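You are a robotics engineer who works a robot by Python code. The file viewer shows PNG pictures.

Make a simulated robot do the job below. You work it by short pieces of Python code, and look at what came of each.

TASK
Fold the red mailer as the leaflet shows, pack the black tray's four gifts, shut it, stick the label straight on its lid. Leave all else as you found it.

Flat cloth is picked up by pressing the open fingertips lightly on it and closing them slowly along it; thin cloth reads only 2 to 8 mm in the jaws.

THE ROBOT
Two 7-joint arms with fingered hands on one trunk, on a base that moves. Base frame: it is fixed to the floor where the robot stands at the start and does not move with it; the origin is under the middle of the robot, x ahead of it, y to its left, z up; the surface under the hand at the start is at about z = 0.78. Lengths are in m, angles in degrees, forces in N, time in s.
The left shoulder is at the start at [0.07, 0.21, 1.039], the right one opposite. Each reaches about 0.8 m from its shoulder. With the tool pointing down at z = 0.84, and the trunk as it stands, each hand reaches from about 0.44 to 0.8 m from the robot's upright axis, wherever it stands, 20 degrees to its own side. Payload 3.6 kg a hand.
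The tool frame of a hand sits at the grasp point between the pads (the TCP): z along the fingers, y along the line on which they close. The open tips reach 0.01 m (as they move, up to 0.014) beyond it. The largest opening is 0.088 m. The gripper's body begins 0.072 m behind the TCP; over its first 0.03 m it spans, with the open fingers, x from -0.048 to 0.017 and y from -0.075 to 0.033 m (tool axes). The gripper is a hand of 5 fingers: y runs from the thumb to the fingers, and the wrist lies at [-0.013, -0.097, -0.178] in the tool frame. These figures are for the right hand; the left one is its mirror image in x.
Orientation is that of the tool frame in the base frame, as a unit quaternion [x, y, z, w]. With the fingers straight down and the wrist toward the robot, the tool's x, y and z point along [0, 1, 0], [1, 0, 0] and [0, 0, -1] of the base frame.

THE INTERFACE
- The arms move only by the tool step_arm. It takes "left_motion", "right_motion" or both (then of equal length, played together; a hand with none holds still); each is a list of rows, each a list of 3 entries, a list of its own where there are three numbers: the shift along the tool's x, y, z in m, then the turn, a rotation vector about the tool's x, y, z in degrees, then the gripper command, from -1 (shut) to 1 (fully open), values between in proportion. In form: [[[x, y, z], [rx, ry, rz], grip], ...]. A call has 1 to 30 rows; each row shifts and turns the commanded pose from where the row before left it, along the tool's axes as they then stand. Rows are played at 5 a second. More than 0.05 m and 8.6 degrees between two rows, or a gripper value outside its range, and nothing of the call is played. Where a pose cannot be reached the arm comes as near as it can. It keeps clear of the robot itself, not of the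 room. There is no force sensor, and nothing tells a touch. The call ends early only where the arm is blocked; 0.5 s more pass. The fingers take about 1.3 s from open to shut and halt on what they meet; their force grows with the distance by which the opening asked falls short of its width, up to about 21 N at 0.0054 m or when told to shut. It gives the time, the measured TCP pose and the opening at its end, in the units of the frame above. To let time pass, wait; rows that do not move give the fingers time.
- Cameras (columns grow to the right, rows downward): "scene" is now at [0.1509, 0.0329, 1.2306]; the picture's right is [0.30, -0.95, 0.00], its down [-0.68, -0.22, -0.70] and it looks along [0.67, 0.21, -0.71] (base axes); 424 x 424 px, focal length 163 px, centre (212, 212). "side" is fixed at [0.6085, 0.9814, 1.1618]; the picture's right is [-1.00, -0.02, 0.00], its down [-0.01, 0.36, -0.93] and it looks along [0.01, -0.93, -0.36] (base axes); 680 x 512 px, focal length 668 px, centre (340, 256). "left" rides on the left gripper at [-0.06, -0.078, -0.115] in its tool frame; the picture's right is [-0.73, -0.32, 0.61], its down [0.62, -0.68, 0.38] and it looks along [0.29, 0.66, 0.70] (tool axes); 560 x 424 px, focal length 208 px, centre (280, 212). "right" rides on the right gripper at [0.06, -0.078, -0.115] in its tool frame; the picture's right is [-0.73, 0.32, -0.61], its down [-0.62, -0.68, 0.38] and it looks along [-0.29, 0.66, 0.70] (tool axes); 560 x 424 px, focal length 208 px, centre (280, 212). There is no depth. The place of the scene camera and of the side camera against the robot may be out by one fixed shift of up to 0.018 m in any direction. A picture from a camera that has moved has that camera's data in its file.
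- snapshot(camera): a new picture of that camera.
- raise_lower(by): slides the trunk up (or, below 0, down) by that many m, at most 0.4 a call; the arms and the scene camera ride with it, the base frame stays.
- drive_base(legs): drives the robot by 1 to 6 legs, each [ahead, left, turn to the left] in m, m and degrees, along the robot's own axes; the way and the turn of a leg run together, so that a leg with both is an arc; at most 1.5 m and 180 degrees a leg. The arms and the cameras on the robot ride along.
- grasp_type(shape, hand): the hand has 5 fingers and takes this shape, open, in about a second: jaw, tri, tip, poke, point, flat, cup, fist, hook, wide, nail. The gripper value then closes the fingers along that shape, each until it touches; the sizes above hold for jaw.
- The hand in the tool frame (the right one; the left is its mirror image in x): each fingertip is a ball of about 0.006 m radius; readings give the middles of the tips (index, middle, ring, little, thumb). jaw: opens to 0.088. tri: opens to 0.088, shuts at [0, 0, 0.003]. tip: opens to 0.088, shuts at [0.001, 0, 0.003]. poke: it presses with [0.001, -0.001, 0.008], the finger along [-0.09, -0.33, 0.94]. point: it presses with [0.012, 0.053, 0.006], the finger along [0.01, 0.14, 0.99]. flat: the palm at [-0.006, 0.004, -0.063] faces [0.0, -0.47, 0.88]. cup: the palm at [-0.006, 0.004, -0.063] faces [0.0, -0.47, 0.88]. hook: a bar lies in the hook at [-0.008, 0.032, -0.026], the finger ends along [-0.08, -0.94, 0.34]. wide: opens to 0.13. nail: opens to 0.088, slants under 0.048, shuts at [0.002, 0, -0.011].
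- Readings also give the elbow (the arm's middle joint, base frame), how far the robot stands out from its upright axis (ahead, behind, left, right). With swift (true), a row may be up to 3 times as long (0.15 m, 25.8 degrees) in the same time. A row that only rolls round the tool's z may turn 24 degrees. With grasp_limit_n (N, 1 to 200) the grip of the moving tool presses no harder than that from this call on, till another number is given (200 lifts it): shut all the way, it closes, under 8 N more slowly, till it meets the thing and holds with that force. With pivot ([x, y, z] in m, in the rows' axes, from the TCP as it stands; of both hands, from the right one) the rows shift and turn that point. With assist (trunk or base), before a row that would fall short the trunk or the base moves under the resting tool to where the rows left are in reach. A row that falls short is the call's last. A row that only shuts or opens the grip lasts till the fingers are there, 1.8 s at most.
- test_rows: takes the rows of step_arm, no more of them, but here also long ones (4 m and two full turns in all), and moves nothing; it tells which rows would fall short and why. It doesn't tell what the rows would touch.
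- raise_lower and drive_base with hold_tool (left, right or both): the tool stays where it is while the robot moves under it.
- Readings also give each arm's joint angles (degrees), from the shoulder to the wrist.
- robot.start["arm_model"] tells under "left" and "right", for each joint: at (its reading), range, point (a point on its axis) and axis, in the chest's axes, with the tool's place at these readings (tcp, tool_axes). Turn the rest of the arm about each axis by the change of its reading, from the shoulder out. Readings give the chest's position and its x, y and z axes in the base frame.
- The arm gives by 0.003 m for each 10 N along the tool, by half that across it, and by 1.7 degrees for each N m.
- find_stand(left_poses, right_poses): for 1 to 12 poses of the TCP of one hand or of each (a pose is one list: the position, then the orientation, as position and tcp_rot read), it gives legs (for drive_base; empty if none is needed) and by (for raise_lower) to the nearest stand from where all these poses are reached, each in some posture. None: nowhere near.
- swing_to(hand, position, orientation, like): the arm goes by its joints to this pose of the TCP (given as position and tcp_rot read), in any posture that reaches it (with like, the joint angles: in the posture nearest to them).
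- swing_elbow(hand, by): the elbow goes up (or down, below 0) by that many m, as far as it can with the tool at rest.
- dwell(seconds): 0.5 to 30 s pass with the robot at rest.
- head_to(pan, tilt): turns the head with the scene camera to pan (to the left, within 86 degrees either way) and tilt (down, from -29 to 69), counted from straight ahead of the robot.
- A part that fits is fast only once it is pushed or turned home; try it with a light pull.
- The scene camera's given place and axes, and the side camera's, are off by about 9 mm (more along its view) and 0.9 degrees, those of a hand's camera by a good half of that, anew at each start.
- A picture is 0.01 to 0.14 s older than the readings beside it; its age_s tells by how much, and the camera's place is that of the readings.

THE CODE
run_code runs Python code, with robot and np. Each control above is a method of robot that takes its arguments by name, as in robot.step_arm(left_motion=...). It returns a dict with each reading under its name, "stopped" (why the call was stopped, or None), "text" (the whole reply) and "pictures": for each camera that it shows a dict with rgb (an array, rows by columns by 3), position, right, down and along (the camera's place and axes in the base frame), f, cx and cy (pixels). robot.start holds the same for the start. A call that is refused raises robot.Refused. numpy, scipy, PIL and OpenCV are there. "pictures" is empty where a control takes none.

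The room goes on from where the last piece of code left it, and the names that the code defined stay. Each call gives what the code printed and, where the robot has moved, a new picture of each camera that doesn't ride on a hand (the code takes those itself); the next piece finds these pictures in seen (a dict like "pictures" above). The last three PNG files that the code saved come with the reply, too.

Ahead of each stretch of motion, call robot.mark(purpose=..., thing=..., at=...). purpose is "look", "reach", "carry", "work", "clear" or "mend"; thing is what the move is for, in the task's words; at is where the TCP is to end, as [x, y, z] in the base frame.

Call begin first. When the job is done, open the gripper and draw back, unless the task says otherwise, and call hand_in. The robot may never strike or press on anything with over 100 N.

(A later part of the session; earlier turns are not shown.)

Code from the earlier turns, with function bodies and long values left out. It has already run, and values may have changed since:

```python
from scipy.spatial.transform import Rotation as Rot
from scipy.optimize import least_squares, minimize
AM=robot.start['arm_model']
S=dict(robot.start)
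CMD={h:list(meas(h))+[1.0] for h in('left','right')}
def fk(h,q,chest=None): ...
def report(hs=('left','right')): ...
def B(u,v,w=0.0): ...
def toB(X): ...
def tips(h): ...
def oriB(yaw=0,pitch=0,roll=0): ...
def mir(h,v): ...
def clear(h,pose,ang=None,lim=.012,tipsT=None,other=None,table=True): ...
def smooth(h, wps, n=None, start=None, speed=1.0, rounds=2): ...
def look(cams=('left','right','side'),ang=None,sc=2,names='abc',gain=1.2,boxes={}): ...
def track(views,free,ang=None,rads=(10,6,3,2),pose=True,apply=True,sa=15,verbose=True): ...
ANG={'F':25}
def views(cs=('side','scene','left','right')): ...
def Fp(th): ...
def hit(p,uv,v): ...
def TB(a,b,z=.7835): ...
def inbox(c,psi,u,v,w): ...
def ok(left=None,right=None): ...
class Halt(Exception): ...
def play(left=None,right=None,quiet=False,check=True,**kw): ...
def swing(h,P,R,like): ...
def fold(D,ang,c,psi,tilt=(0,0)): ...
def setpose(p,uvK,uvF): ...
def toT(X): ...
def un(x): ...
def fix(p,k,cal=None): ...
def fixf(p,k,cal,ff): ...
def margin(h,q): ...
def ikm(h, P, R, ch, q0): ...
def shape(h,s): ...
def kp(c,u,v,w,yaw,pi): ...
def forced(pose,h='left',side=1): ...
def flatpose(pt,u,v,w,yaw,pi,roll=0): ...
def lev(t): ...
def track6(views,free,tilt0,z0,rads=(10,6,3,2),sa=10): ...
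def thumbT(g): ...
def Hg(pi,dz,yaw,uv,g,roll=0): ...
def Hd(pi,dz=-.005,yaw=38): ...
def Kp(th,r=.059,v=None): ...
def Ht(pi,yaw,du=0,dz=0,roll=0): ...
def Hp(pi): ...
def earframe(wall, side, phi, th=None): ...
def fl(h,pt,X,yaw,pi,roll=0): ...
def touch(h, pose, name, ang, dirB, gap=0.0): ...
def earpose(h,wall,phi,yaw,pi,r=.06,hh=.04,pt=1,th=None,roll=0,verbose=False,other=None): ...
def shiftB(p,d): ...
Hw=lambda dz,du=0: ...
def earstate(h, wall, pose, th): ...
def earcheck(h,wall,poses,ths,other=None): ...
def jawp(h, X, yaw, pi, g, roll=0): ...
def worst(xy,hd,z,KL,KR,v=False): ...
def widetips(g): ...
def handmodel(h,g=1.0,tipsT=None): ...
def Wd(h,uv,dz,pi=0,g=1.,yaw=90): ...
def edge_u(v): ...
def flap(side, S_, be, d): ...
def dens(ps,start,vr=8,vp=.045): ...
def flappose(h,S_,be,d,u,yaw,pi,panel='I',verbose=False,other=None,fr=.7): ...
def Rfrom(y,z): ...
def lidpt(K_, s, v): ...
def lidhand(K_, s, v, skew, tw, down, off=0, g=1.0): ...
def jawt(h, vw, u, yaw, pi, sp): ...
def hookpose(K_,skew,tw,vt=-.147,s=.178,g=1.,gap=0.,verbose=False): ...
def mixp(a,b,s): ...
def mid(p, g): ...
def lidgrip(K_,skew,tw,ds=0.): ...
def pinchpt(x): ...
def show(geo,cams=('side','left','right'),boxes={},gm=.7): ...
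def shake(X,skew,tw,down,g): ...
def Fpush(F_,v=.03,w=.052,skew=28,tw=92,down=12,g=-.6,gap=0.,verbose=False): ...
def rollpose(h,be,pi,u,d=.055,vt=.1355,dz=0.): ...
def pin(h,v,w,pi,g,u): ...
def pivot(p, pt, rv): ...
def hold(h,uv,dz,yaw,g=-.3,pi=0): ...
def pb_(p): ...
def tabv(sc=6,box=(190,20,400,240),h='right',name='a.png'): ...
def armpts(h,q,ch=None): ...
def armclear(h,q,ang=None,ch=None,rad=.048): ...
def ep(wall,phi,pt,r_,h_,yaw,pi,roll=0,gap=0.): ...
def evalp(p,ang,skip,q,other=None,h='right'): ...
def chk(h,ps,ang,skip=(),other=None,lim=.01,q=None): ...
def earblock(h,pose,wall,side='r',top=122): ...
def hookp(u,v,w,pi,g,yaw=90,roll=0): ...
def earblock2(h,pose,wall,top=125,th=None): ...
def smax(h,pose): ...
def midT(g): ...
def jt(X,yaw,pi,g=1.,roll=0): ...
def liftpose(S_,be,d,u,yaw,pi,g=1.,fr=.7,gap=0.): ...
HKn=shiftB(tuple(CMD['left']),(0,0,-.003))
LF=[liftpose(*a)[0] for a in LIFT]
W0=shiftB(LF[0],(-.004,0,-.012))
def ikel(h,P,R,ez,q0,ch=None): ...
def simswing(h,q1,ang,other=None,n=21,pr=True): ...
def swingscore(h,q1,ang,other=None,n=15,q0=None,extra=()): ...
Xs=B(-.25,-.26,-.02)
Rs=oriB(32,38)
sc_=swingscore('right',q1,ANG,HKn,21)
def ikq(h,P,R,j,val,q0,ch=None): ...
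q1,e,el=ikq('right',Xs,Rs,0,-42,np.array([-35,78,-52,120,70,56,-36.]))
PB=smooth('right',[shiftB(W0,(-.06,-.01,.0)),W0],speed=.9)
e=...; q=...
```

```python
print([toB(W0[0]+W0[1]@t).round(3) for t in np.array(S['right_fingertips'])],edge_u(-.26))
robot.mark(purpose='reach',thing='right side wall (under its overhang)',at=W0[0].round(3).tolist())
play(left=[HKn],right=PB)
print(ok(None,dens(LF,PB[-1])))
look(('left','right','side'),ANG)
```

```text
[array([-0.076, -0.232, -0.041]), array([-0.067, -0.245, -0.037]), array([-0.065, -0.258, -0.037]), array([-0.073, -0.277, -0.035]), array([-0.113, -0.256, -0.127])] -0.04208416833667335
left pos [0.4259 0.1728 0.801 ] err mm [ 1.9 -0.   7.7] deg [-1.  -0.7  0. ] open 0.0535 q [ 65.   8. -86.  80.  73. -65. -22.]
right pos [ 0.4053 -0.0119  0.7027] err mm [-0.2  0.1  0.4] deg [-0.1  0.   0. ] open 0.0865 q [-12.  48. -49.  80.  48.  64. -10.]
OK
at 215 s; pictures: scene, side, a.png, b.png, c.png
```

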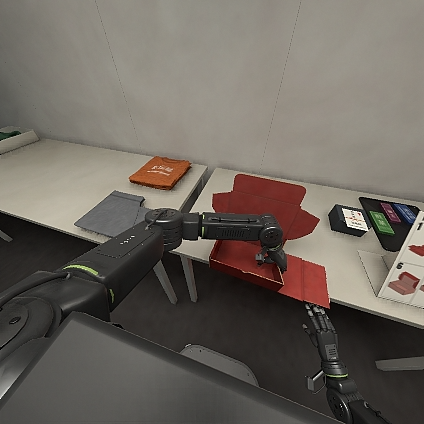

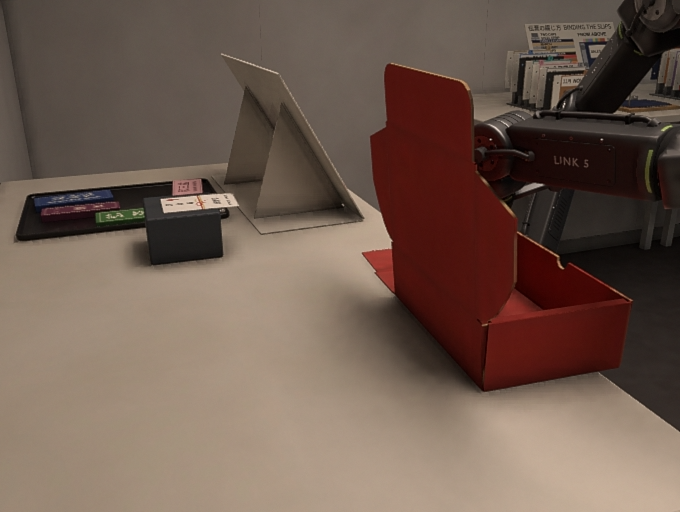

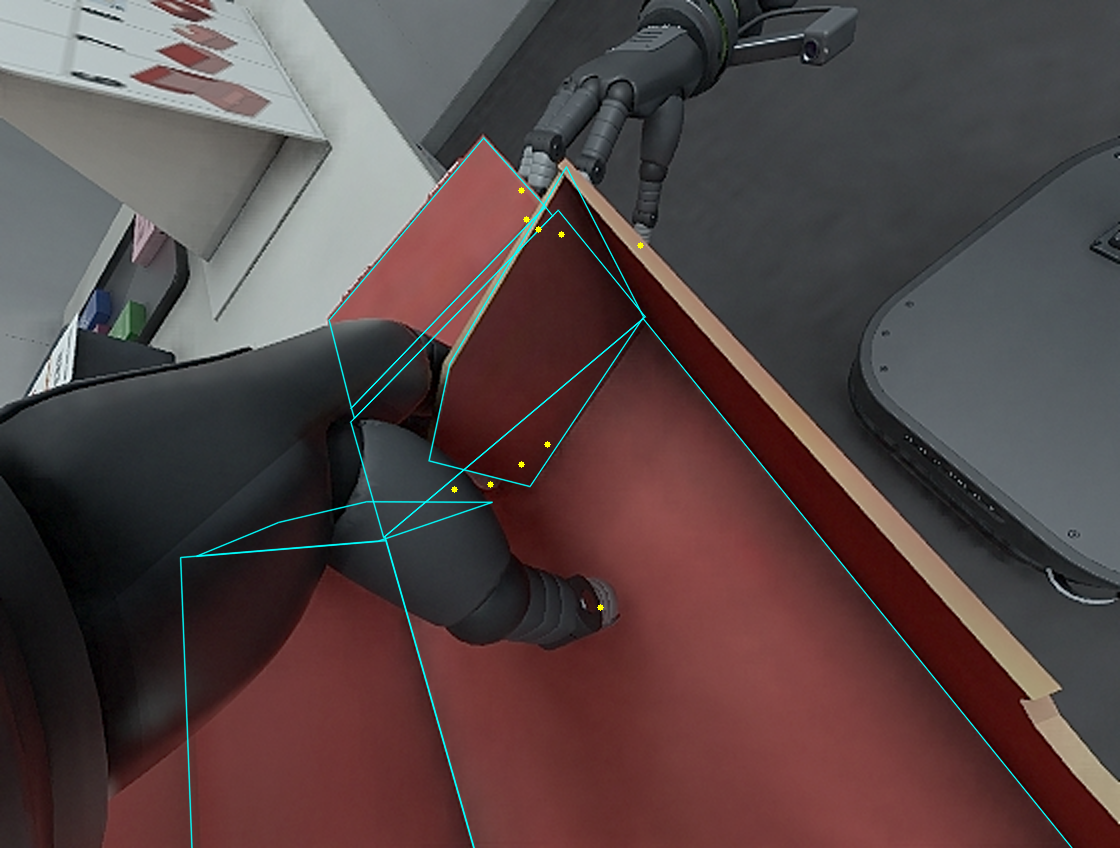

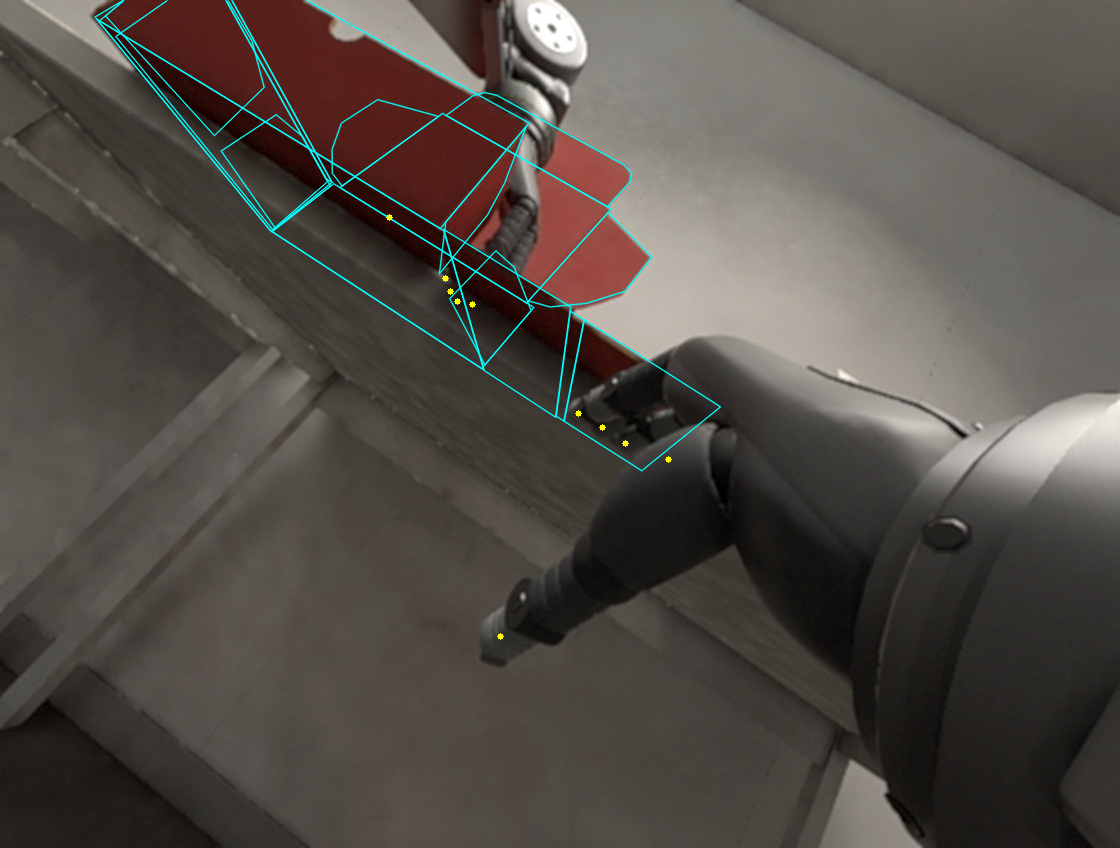

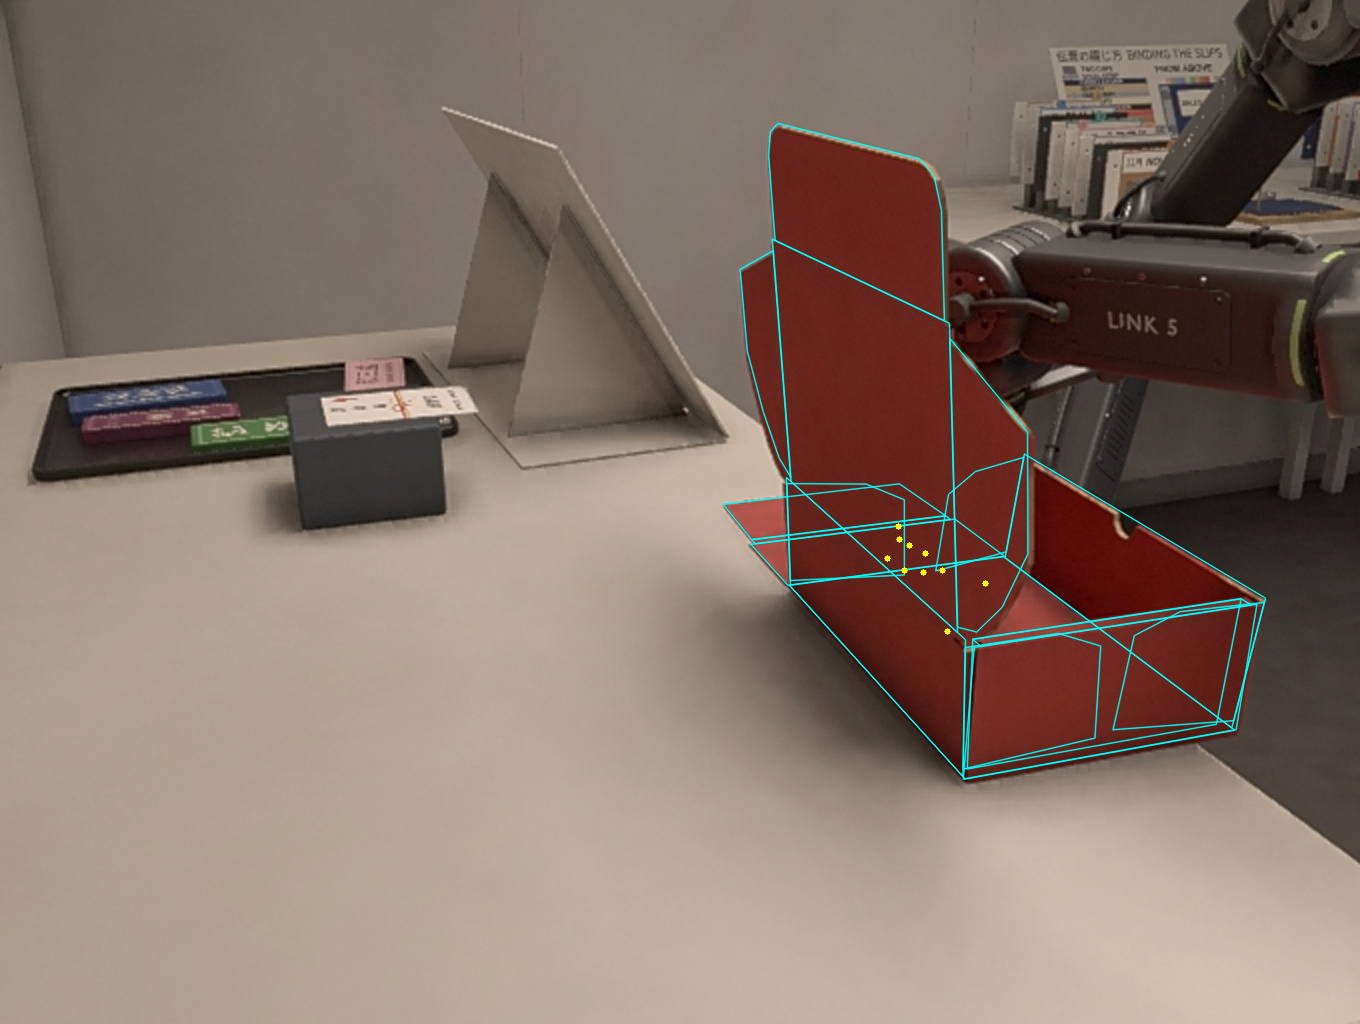

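```python
LIFT=[(0,0,.035,-.064,25,64),(7,0,.035,-.063,27,63),(14,0,.036,-.060,32,61),(22,0,.038,-.055,40,58),(30,0,.040,-.048,48,55),(38,0,.043,-.041,55,52),(46,0,.045,-.034,62,49),(55,0,.048,-.026,69,45),(64,0,.05,-.018,75,42)]
LF=[];q=np.array(S['right_joint angles'],float)
for a in LIFT:
    p,ang,t=liftpose(*a);q,e,c=evalp(p,ang,'Ir',q,HKn);LF.append(p);print(a,t,q.round(),c)
RP=dens(LF[:7],CMD['right'])
robot.mark(purpose='work',thing='right side wall: lift it',at=RP[-1][0].round(3).tolist())
play(left=[HKn],right=RP)
ANG.update(Sr=46)
V=views();track(V,['Sr','Rr'],rads=(12,8,4,2))
look(('left','right','side'),ANG)
```

```text
(0, 0, 0.035, -0.064, 25, 64) m s-17 [-0.081 -0.252 -0.009] [-20.  43. -32.  82.  35.  57.  -3.] []
(7, 0, 0.035, -0.063, 27, 63) m s-16 [-0.08  -0.255  0.006] [-21.  46. -31.  87.  36.  54.  -3.] ['table~rt 11']
(14, 0, 0.036, -0.06, 32, 61) m s-18 [-0.081 -0.261  0.024] [-21.  52. -32.  90.  36.  52.   1.] ['table~rt 10']
(22, 0, 0.038, -0.055, 40, 58) m s-19 [-0.078 -0.268  0.046] [-18.  60. -35.  92.  32.  50.   9.] []
(30, 0, 0.04, -0.048, 48, 55) m s-15 [-0.067 -0.266  0.069] [-13.  67. -38.  95.  27.  49.  18.] []
(38, 0, 0.043, -0.041, 55, 52) i s-11 [-0.071 -0.255  0.087] [ -7.  72. -41.  96.  21.  47.  28.] []
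(46, 0, 0.045, -0.034, 62, 49) i s-8 [-0.052 -0.23   0.095] [  1.  75. -44.  97.  11.  47.  39.] []
(55, 0, 0.048, -0.026, 69, 45) i s-5 [-0.043 -0.217  0.114] [ 12.  75. -48.  98.  -2.  47.  54.] []
(64, 0, 0.05, -0.018, 75, 42) m s-2 [-0.02  -0.201  0.132] [ 21.  74. -51.  98. -13.  49.  66.] []
left pos [0.4258 0.1724 0.8005] err mm [ 1.8 -0.4  7.2] deg [-1.  -0.7  0. ] open 0.0522 q [ 65.   8. -86.  80.  73. -65. -22.]
right pos [ 0.4426 -0.0098  0.8296] err mm [ 1.  -1.8  0.7] deg [0.  0.1 0.1] open 0.0863 q [ 11.  77. -56.  98.  17.  48.  35.]
fit [0.4209 0.2517] 17.3 {'Sr': (36.2, 0), 'Rr': (17.6, 0)} [90, 96, 30, 51] res 0.43
at 217 s; pictures: scene, side, a.png, b.png, c.png
```

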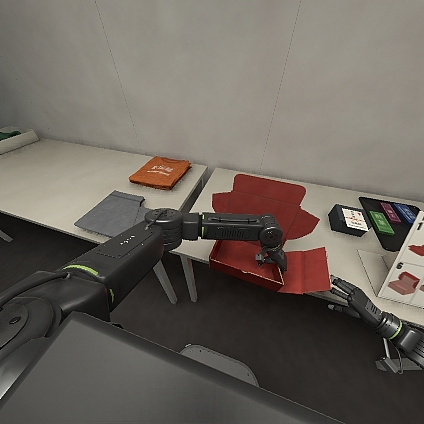

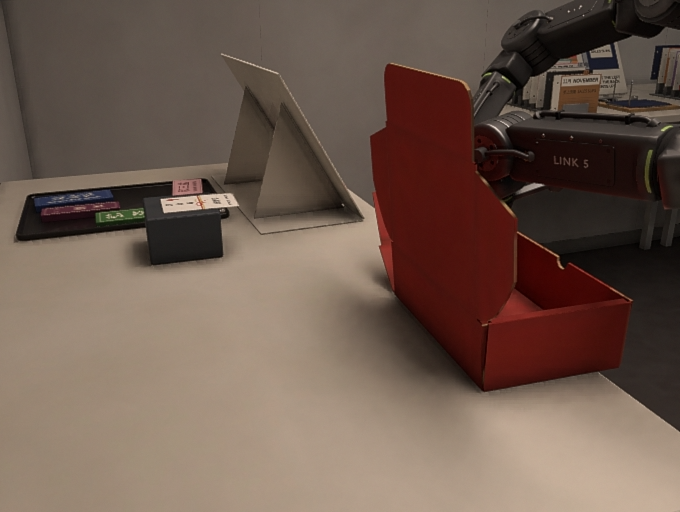

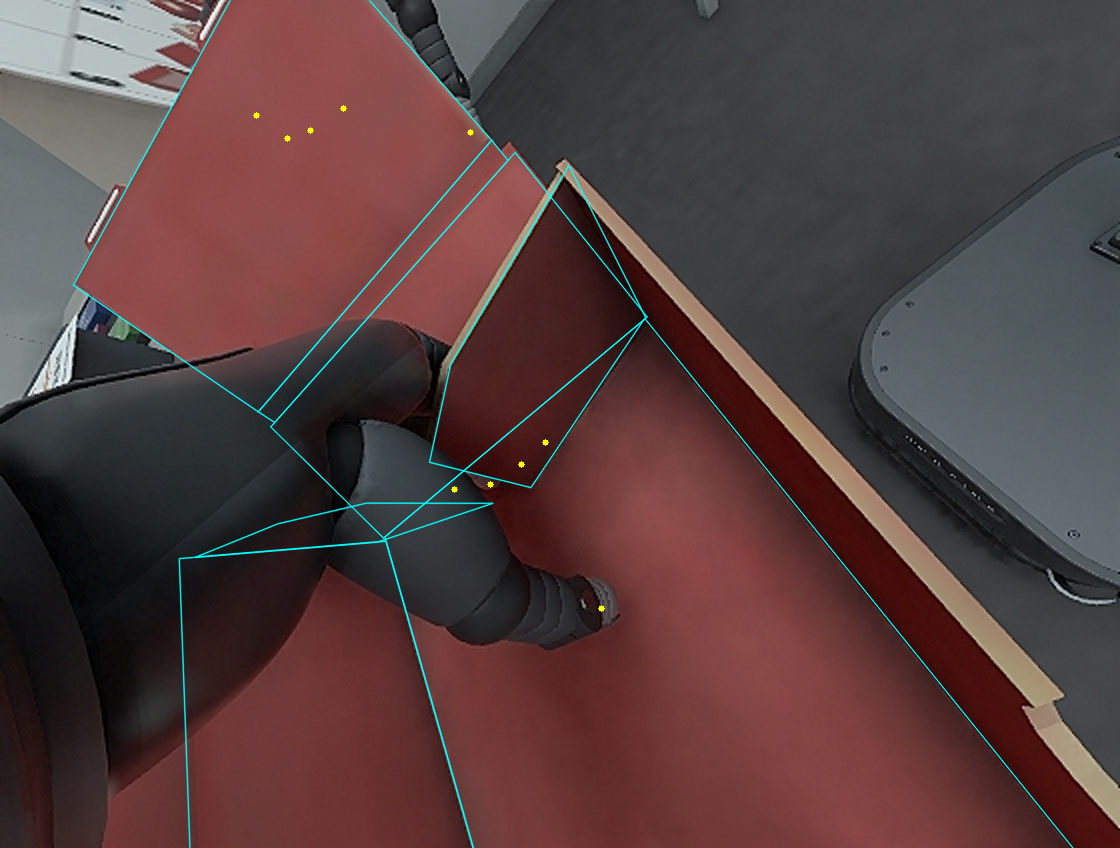

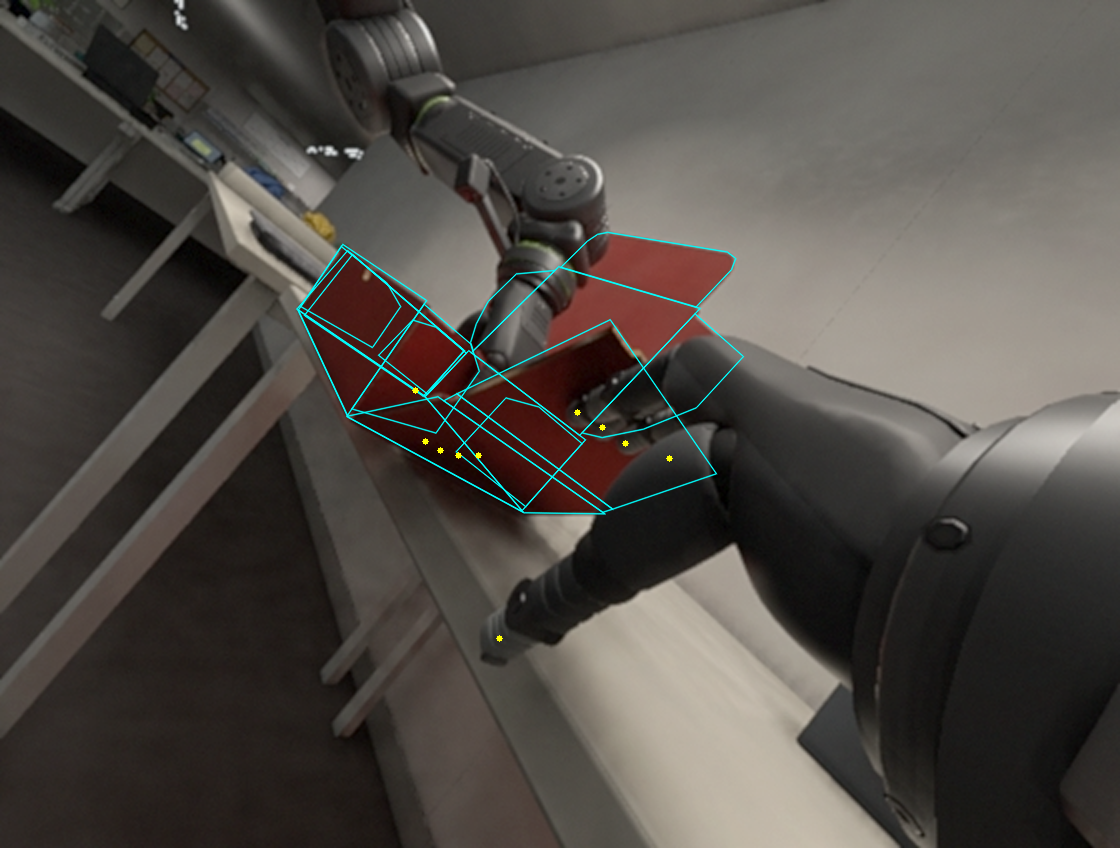

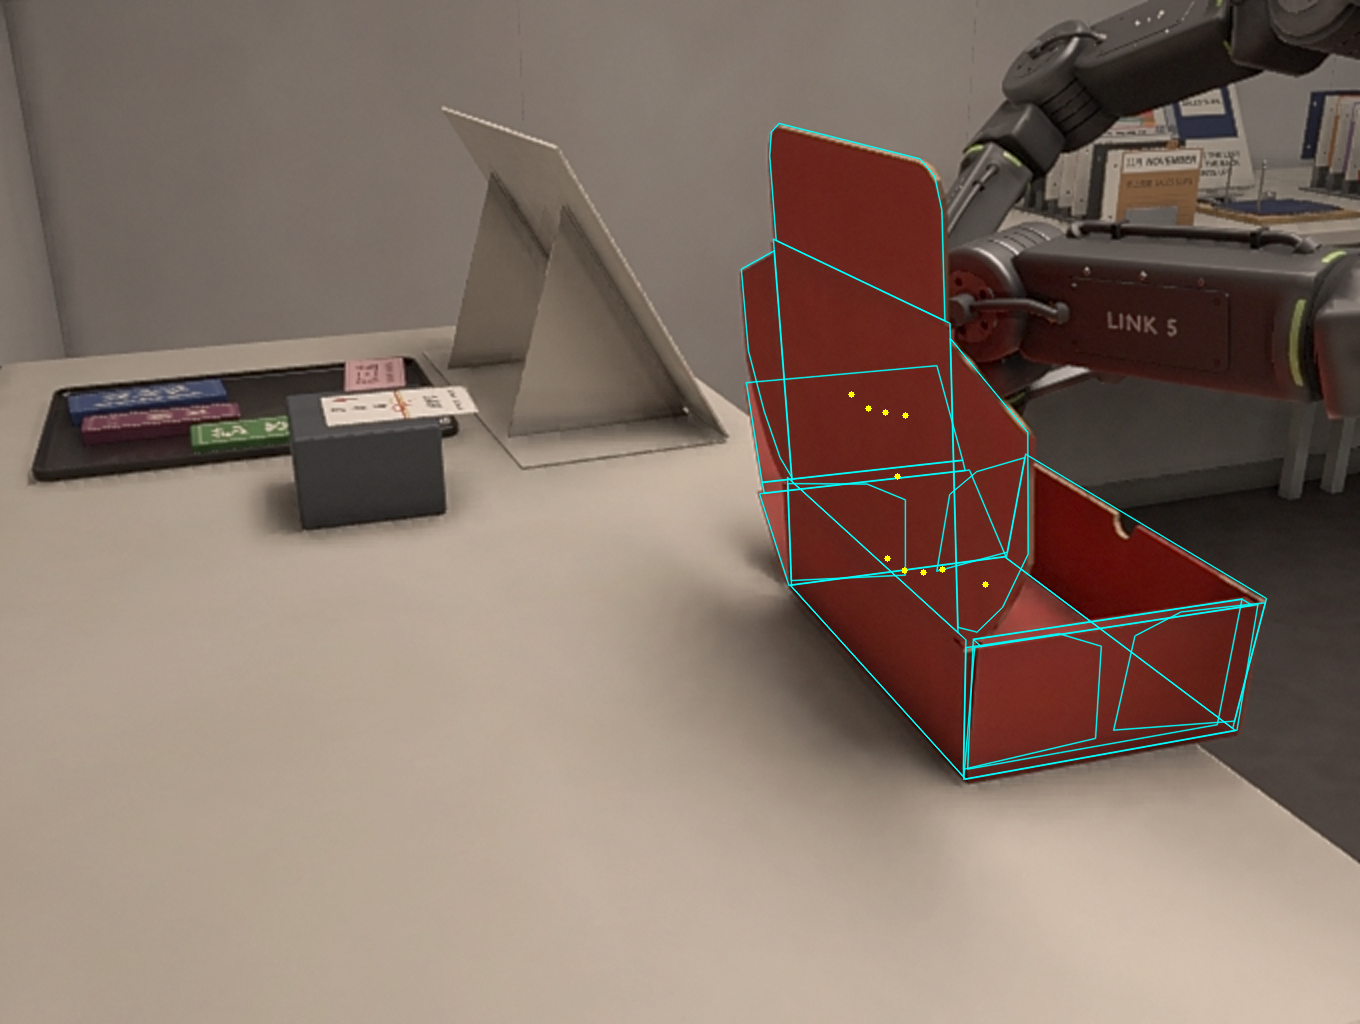

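```python
LIFT2=[(44,18,.040,-.028,68,46),(53,17,.032,-.02,74,42),(62,16,.026,-.012,79,38)]
LF2=[];q=np.array(S['right_joint angles'],float)
for a in LIFT2:
    p,ang,t=liftpose(*a);q,e,c=evalp(p,ang,'Ir',q,HKn);LF2.append(p);print(a,t,q.round(),c,[x for x in clear('left',HKn,ang,lim=.02) if x[:2] in('Sr','Rr','Ir')])
RP=dens(LF2,CMD['right'])
robot.mark(purpose='work',thing='right side wall: lift it',at=RP[-1][0].round(3).tolist())
play(left=[HKn],right=RP)
ANG.update(Sr=62,Rr=11,Ir=5)
V=views();track(V,['Sr','Rr'],rads=(12,8,4,2))
look(('left','right','side'),ANG)
```

```text
(44, 18, 0.04, -0.028, 68, 46) it s-4 [-0.042 -0.21   0.089] [ 18.  76. -58.  97.   6.  47.  46.] [] ['Sr~m 2']
(53, 17, 0.032, -0.02, 74, 42) it s-2 [-0.034 -0.194  0.094] [ 27.  74. -62.  96.  -7.  47.  59.] [] ['Sr~m 2']
(62, 16, 0.026, -0.012, 79, 38) it s-1 [-0.026 -0.178  0.098] [ 35.  71. -65.  95. -17.  48.  69.] [] ['Sr~m -2']
left pos [0.4258 0.1725 0.8006] err mm [ 1.8 -0.3  7.3] deg [-1.  -0.7  0. ] open 0.0523 q [ 65.   8. -86.  80.  73. -65. -22.]
right pos [0.459  0.0343 0.8535] err mm [ 0.7 -1.   0.6] deg [ 0.1 -0.1 -0. ] open 0.0857 q [ 34.  72. -63.  95. -18.  49.  69.]
fit [0.4211 0.2517] 17.2 {'Sr': (63.5, 0), 'Rr': (4.2, 0)} [84, 92, 15, 44] res 0.45
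at 219 s; pictures: scene, side, a.png, b.png, c.png
```

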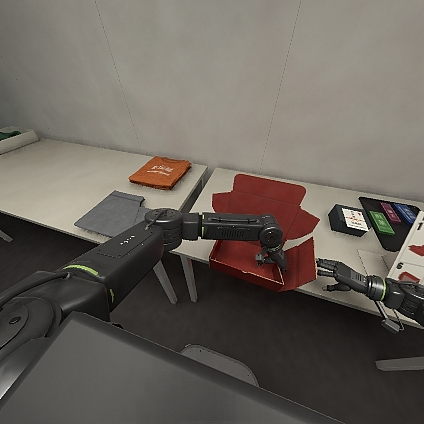

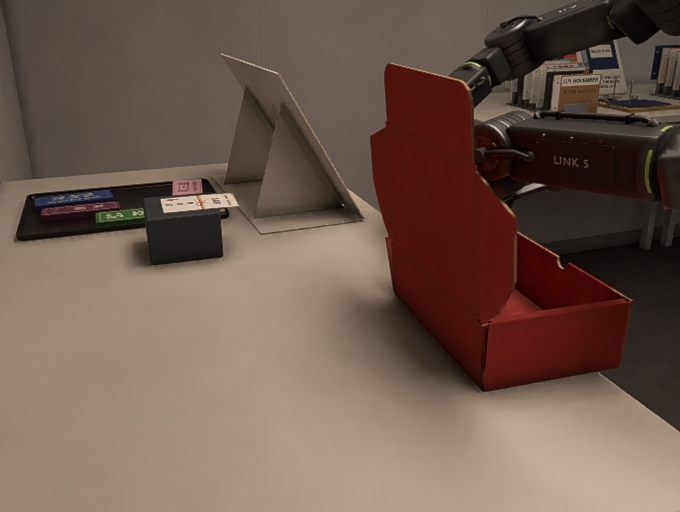

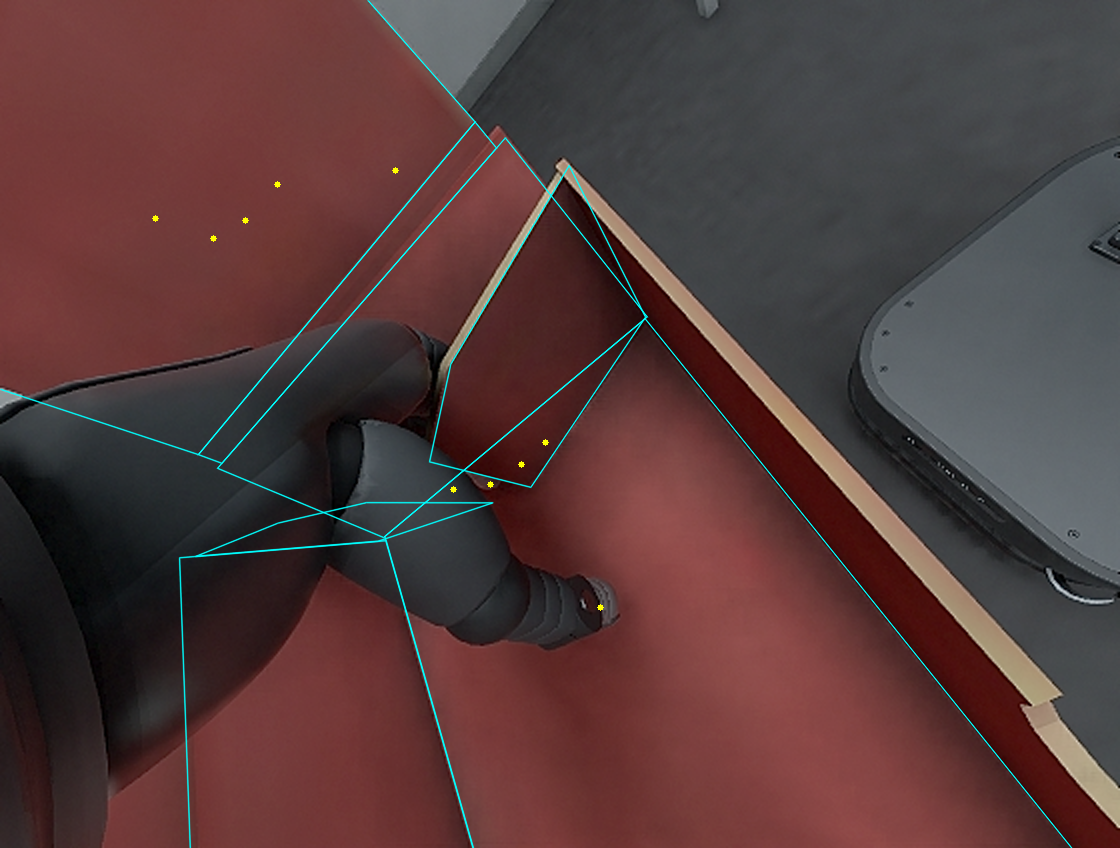

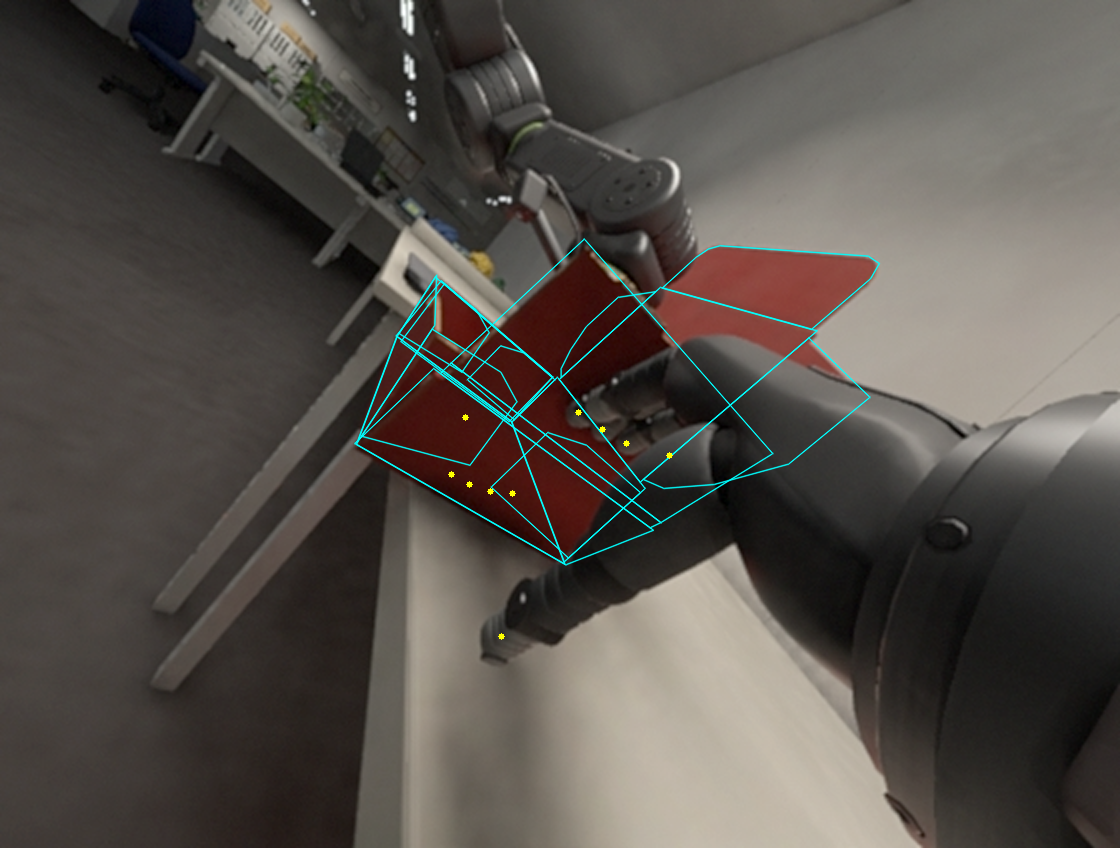

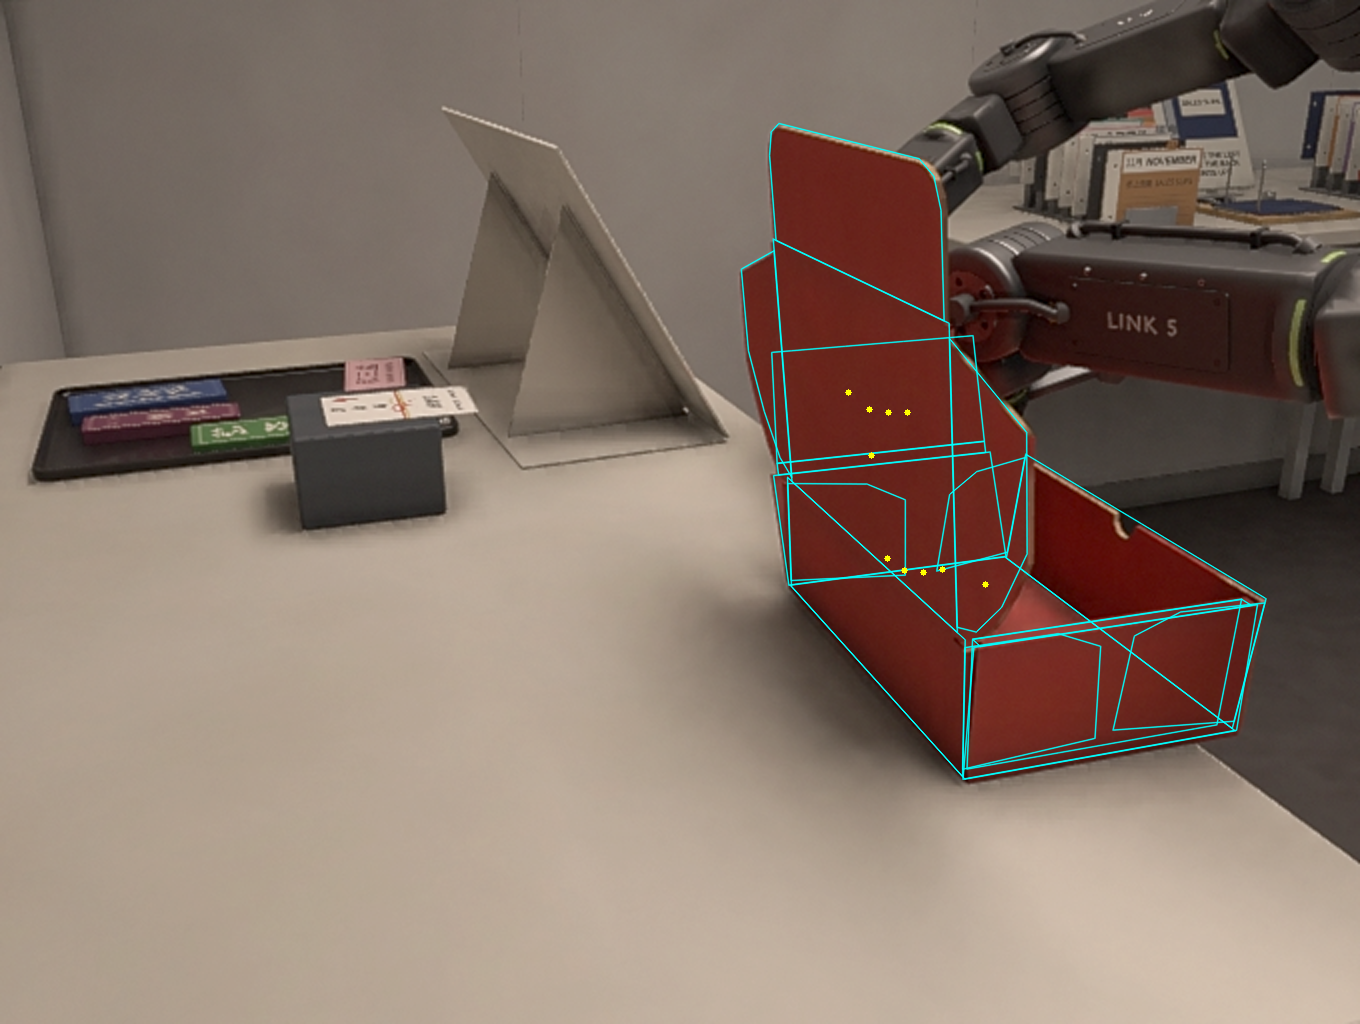

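```python
HB=hold('left',(-.005,.034),-.007,90,-.2,0)
k1=hookp(-.0096,-.109,.022,-13,-.2);k2=hookp(-.0096,-.114,.05,-5,-.2);k3=hookp(-.009,-.110,.088,2,-.2);k4=shiftB(HB,(0,-.07,.105));k5=shiftB(HB,(0,-.004,.05))
LP=smooth('left',[k1,k2,k3,k4,k5,shiftB(HB,(0,0,.012))],speed=.9)+[HB]
a2=dict(ANG,eKr=86,eFr=86)
chk('left',LP[:3],ANG,skip=('eKr','eFr'),other=CMD['right']);chk('left',LP[3:],a2,other=CMD['right']);print(len(LP),ok(LP))
```

```text
Traceback (most recent call last):
  File "code170", line 6, in <module>
    chk('left',LP[:3],ANG,skip=('eKr','eFr'),other=CMD['right']);chk('left',LP[3:],a2,other=CMD['right']);print(len(LP),ok(LP))
    ~~~^^^^^^^^^^^^^^^^^^^^^^^^^^^^^^^^^^^^^^^^^^^^^^^^^^^^^^^^^
  File "code141", line 7, in chk
    c=[x for x in clear(h,p,ang,lim=lim,other=o) if not x.startswith(tuple(skip))]+armclear(h,q,ang)+[x for x in clear(h,p,None,lim=.035,table=False)]
                  ~~~~~^^^^^^^^^^^^^^^^^^^^^^^^^
  File "code17", line 40, in clear
    C2,r2,n2=spheres('right' if h=='left' else 'left',other);d=np.linalg.norm(C[:,None]-C2[None],axis=2)-r[:,None]-r2[None];i,j=np.unravel_index(d.argmin(),d.shape)
             ~~~~~~~^^^^^^^^^^^^^^^^^^^^^^^^^^^^^^^^^^^^^^^^
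  File "code17", line 30, in spheres
    C,r,n=handmodel(h,pose[2],tipsT);return C@pose[1].T+pose[0],r,n
                                            ~^~~~~~~~~~
ValueError: matmul: Input operand 1 does not have enough dimensions (has 0, gufunc core with signature (n?,k),(k,m?)->(n?,m?) requires 1)
at 219 s; pictures: none, as the robot has not moved
```

```python
RC=tuple(CMD['right'])
chk('left',LP[:3],ANG,skip=('eKr','eFr'),other=RC);chk('left',LP[3:],a2,other=RC);print(len(LP),ok(LP))
for p in LP: print(toB(p[0]+p[1]@mir('left',widetips(p[2])[1])).round(3))
```

```text
l 0 [-0.019 -0.08   0.039] [ 73.  10. -94.  83.  85. -56. -24.] 0.0 ['OTHER m~mt 37']
  l 1 [-0.019 -0.082  0.06 ] [ 72.  14. -91.  86.  87. -53. -26.] 0.0 ['OTHER m~mt 31']
  l 4 [-0.005  0.034  0.013] [ 63.  31. -85.  88.  94. -52. -48.] 0.0 ['base~mt 4', 'table~mt 8', 'ARM~Sl 28', 'ARM~Rl 26', 'ARM~Il 26']
  l 5 [-0.005  0.034  0.001] [ 62.  31. -86.  86.  94. -51. -49.] 0.0 ['base~tht -8', 'table~mt -4', 'ARM~eFl 27', 'ARM~eKl 22', 'ARM~Sl 17', 'ARM~Rl 14', 'ARM~Il 14']
9 OK
[-0.01 -0.11  0.03]
[-0.01  -0.113  0.055]
[-0.008 -0.105  0.087]
[ 0.001 -0.077  0.098]
[ 0.004 -0.048  0.086]
[ 0.004 -0.024  0.066]
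[ 0.004 -0.003  0.042]
[0.004 0.002 0.01 ]
[ 0.004  0.002 -0.002]
at 219 s; pictures: scene, side
```

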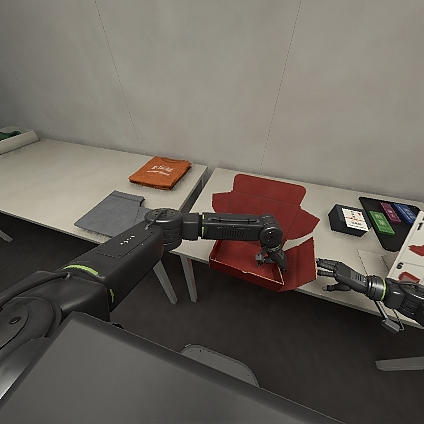

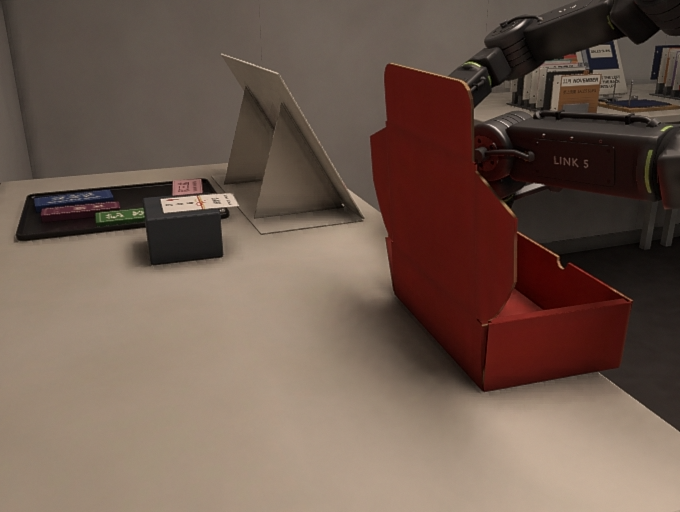

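```python
robot.mark(purpose='reach',thing='red mailer base (hold it down)',at=HB[0].round(3).tolist())
play(left=LP,right=[RC])
ANG.update(eKr=86,eFr=84)
V=views();track(V,['Sr','Rr','F','eFr','eKr'],rads=(20,12,8,4,2));track(V,['Sr','Rr','F','K','lid','eFr','eKr'])
print([toB(t).round(4) for t in tips('left')]);print([toB(t).round(4) for t in tips('right')])
look(('left','right','side'),ANG)
```

```text
left pos [0.4075 0.2822 0.7924] err mm [ 1.2 -0.4  8. ] deg [-0.2 -0.5 -0.1] open 0.0515 q [ 56.  30. -77.  88.  88. -56. -48.]
right pos [0.4577 0.0359 0.8529] err mm [-0.6  0.6 -0. ] deg [0.1 0.  0. ] open 0.0863 q [ 34.  72. -63.  95. -18.  49.  69.]
fit [0.4099 0.3027] 15.2 {'Sr': (45.6, 0), 'Rr': (2.3, 0), 'F': (83.9, 27), 'eFr': (74.0, 1), 'eKr': (82.3, 4)} [81, 104, 39, 61] res 0.29
fit [0.4092 0.3026] 15.4 {'Sr': (45.6, 0), 'Rr': (2.5, 0), 'F': (84.4, 27), 'K': (87.0, 0), 'lid': (-3.4, 0), 'eFr': (70.6, 1), 'eKr': (81.8, 3)} [83, 104, 39, 61] res 0.25
[array([-0.011 , -0.0498,  0.0059]), array([ 0.0027, -0.0502,  0.0067]), array([ 0.0181, -0.0504,  0.0092]), array([ 0.0291, -0.0518,  0.0188]), array([-0.0081,  0.0143,  0.0075])]
[array([-0.0231, -0.2316,  0.096 ]), array([-0.0088, -0.2306,  0.0973]), array([ 0.0047, -0.235 ,  0.0999]), array([ 0.0161, -0.2493,  0.1093]), array([-0.0296, -0.3085,  0.0377])]
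at 222 s; pictures: scene, side, a.png, b.png, c.png
```

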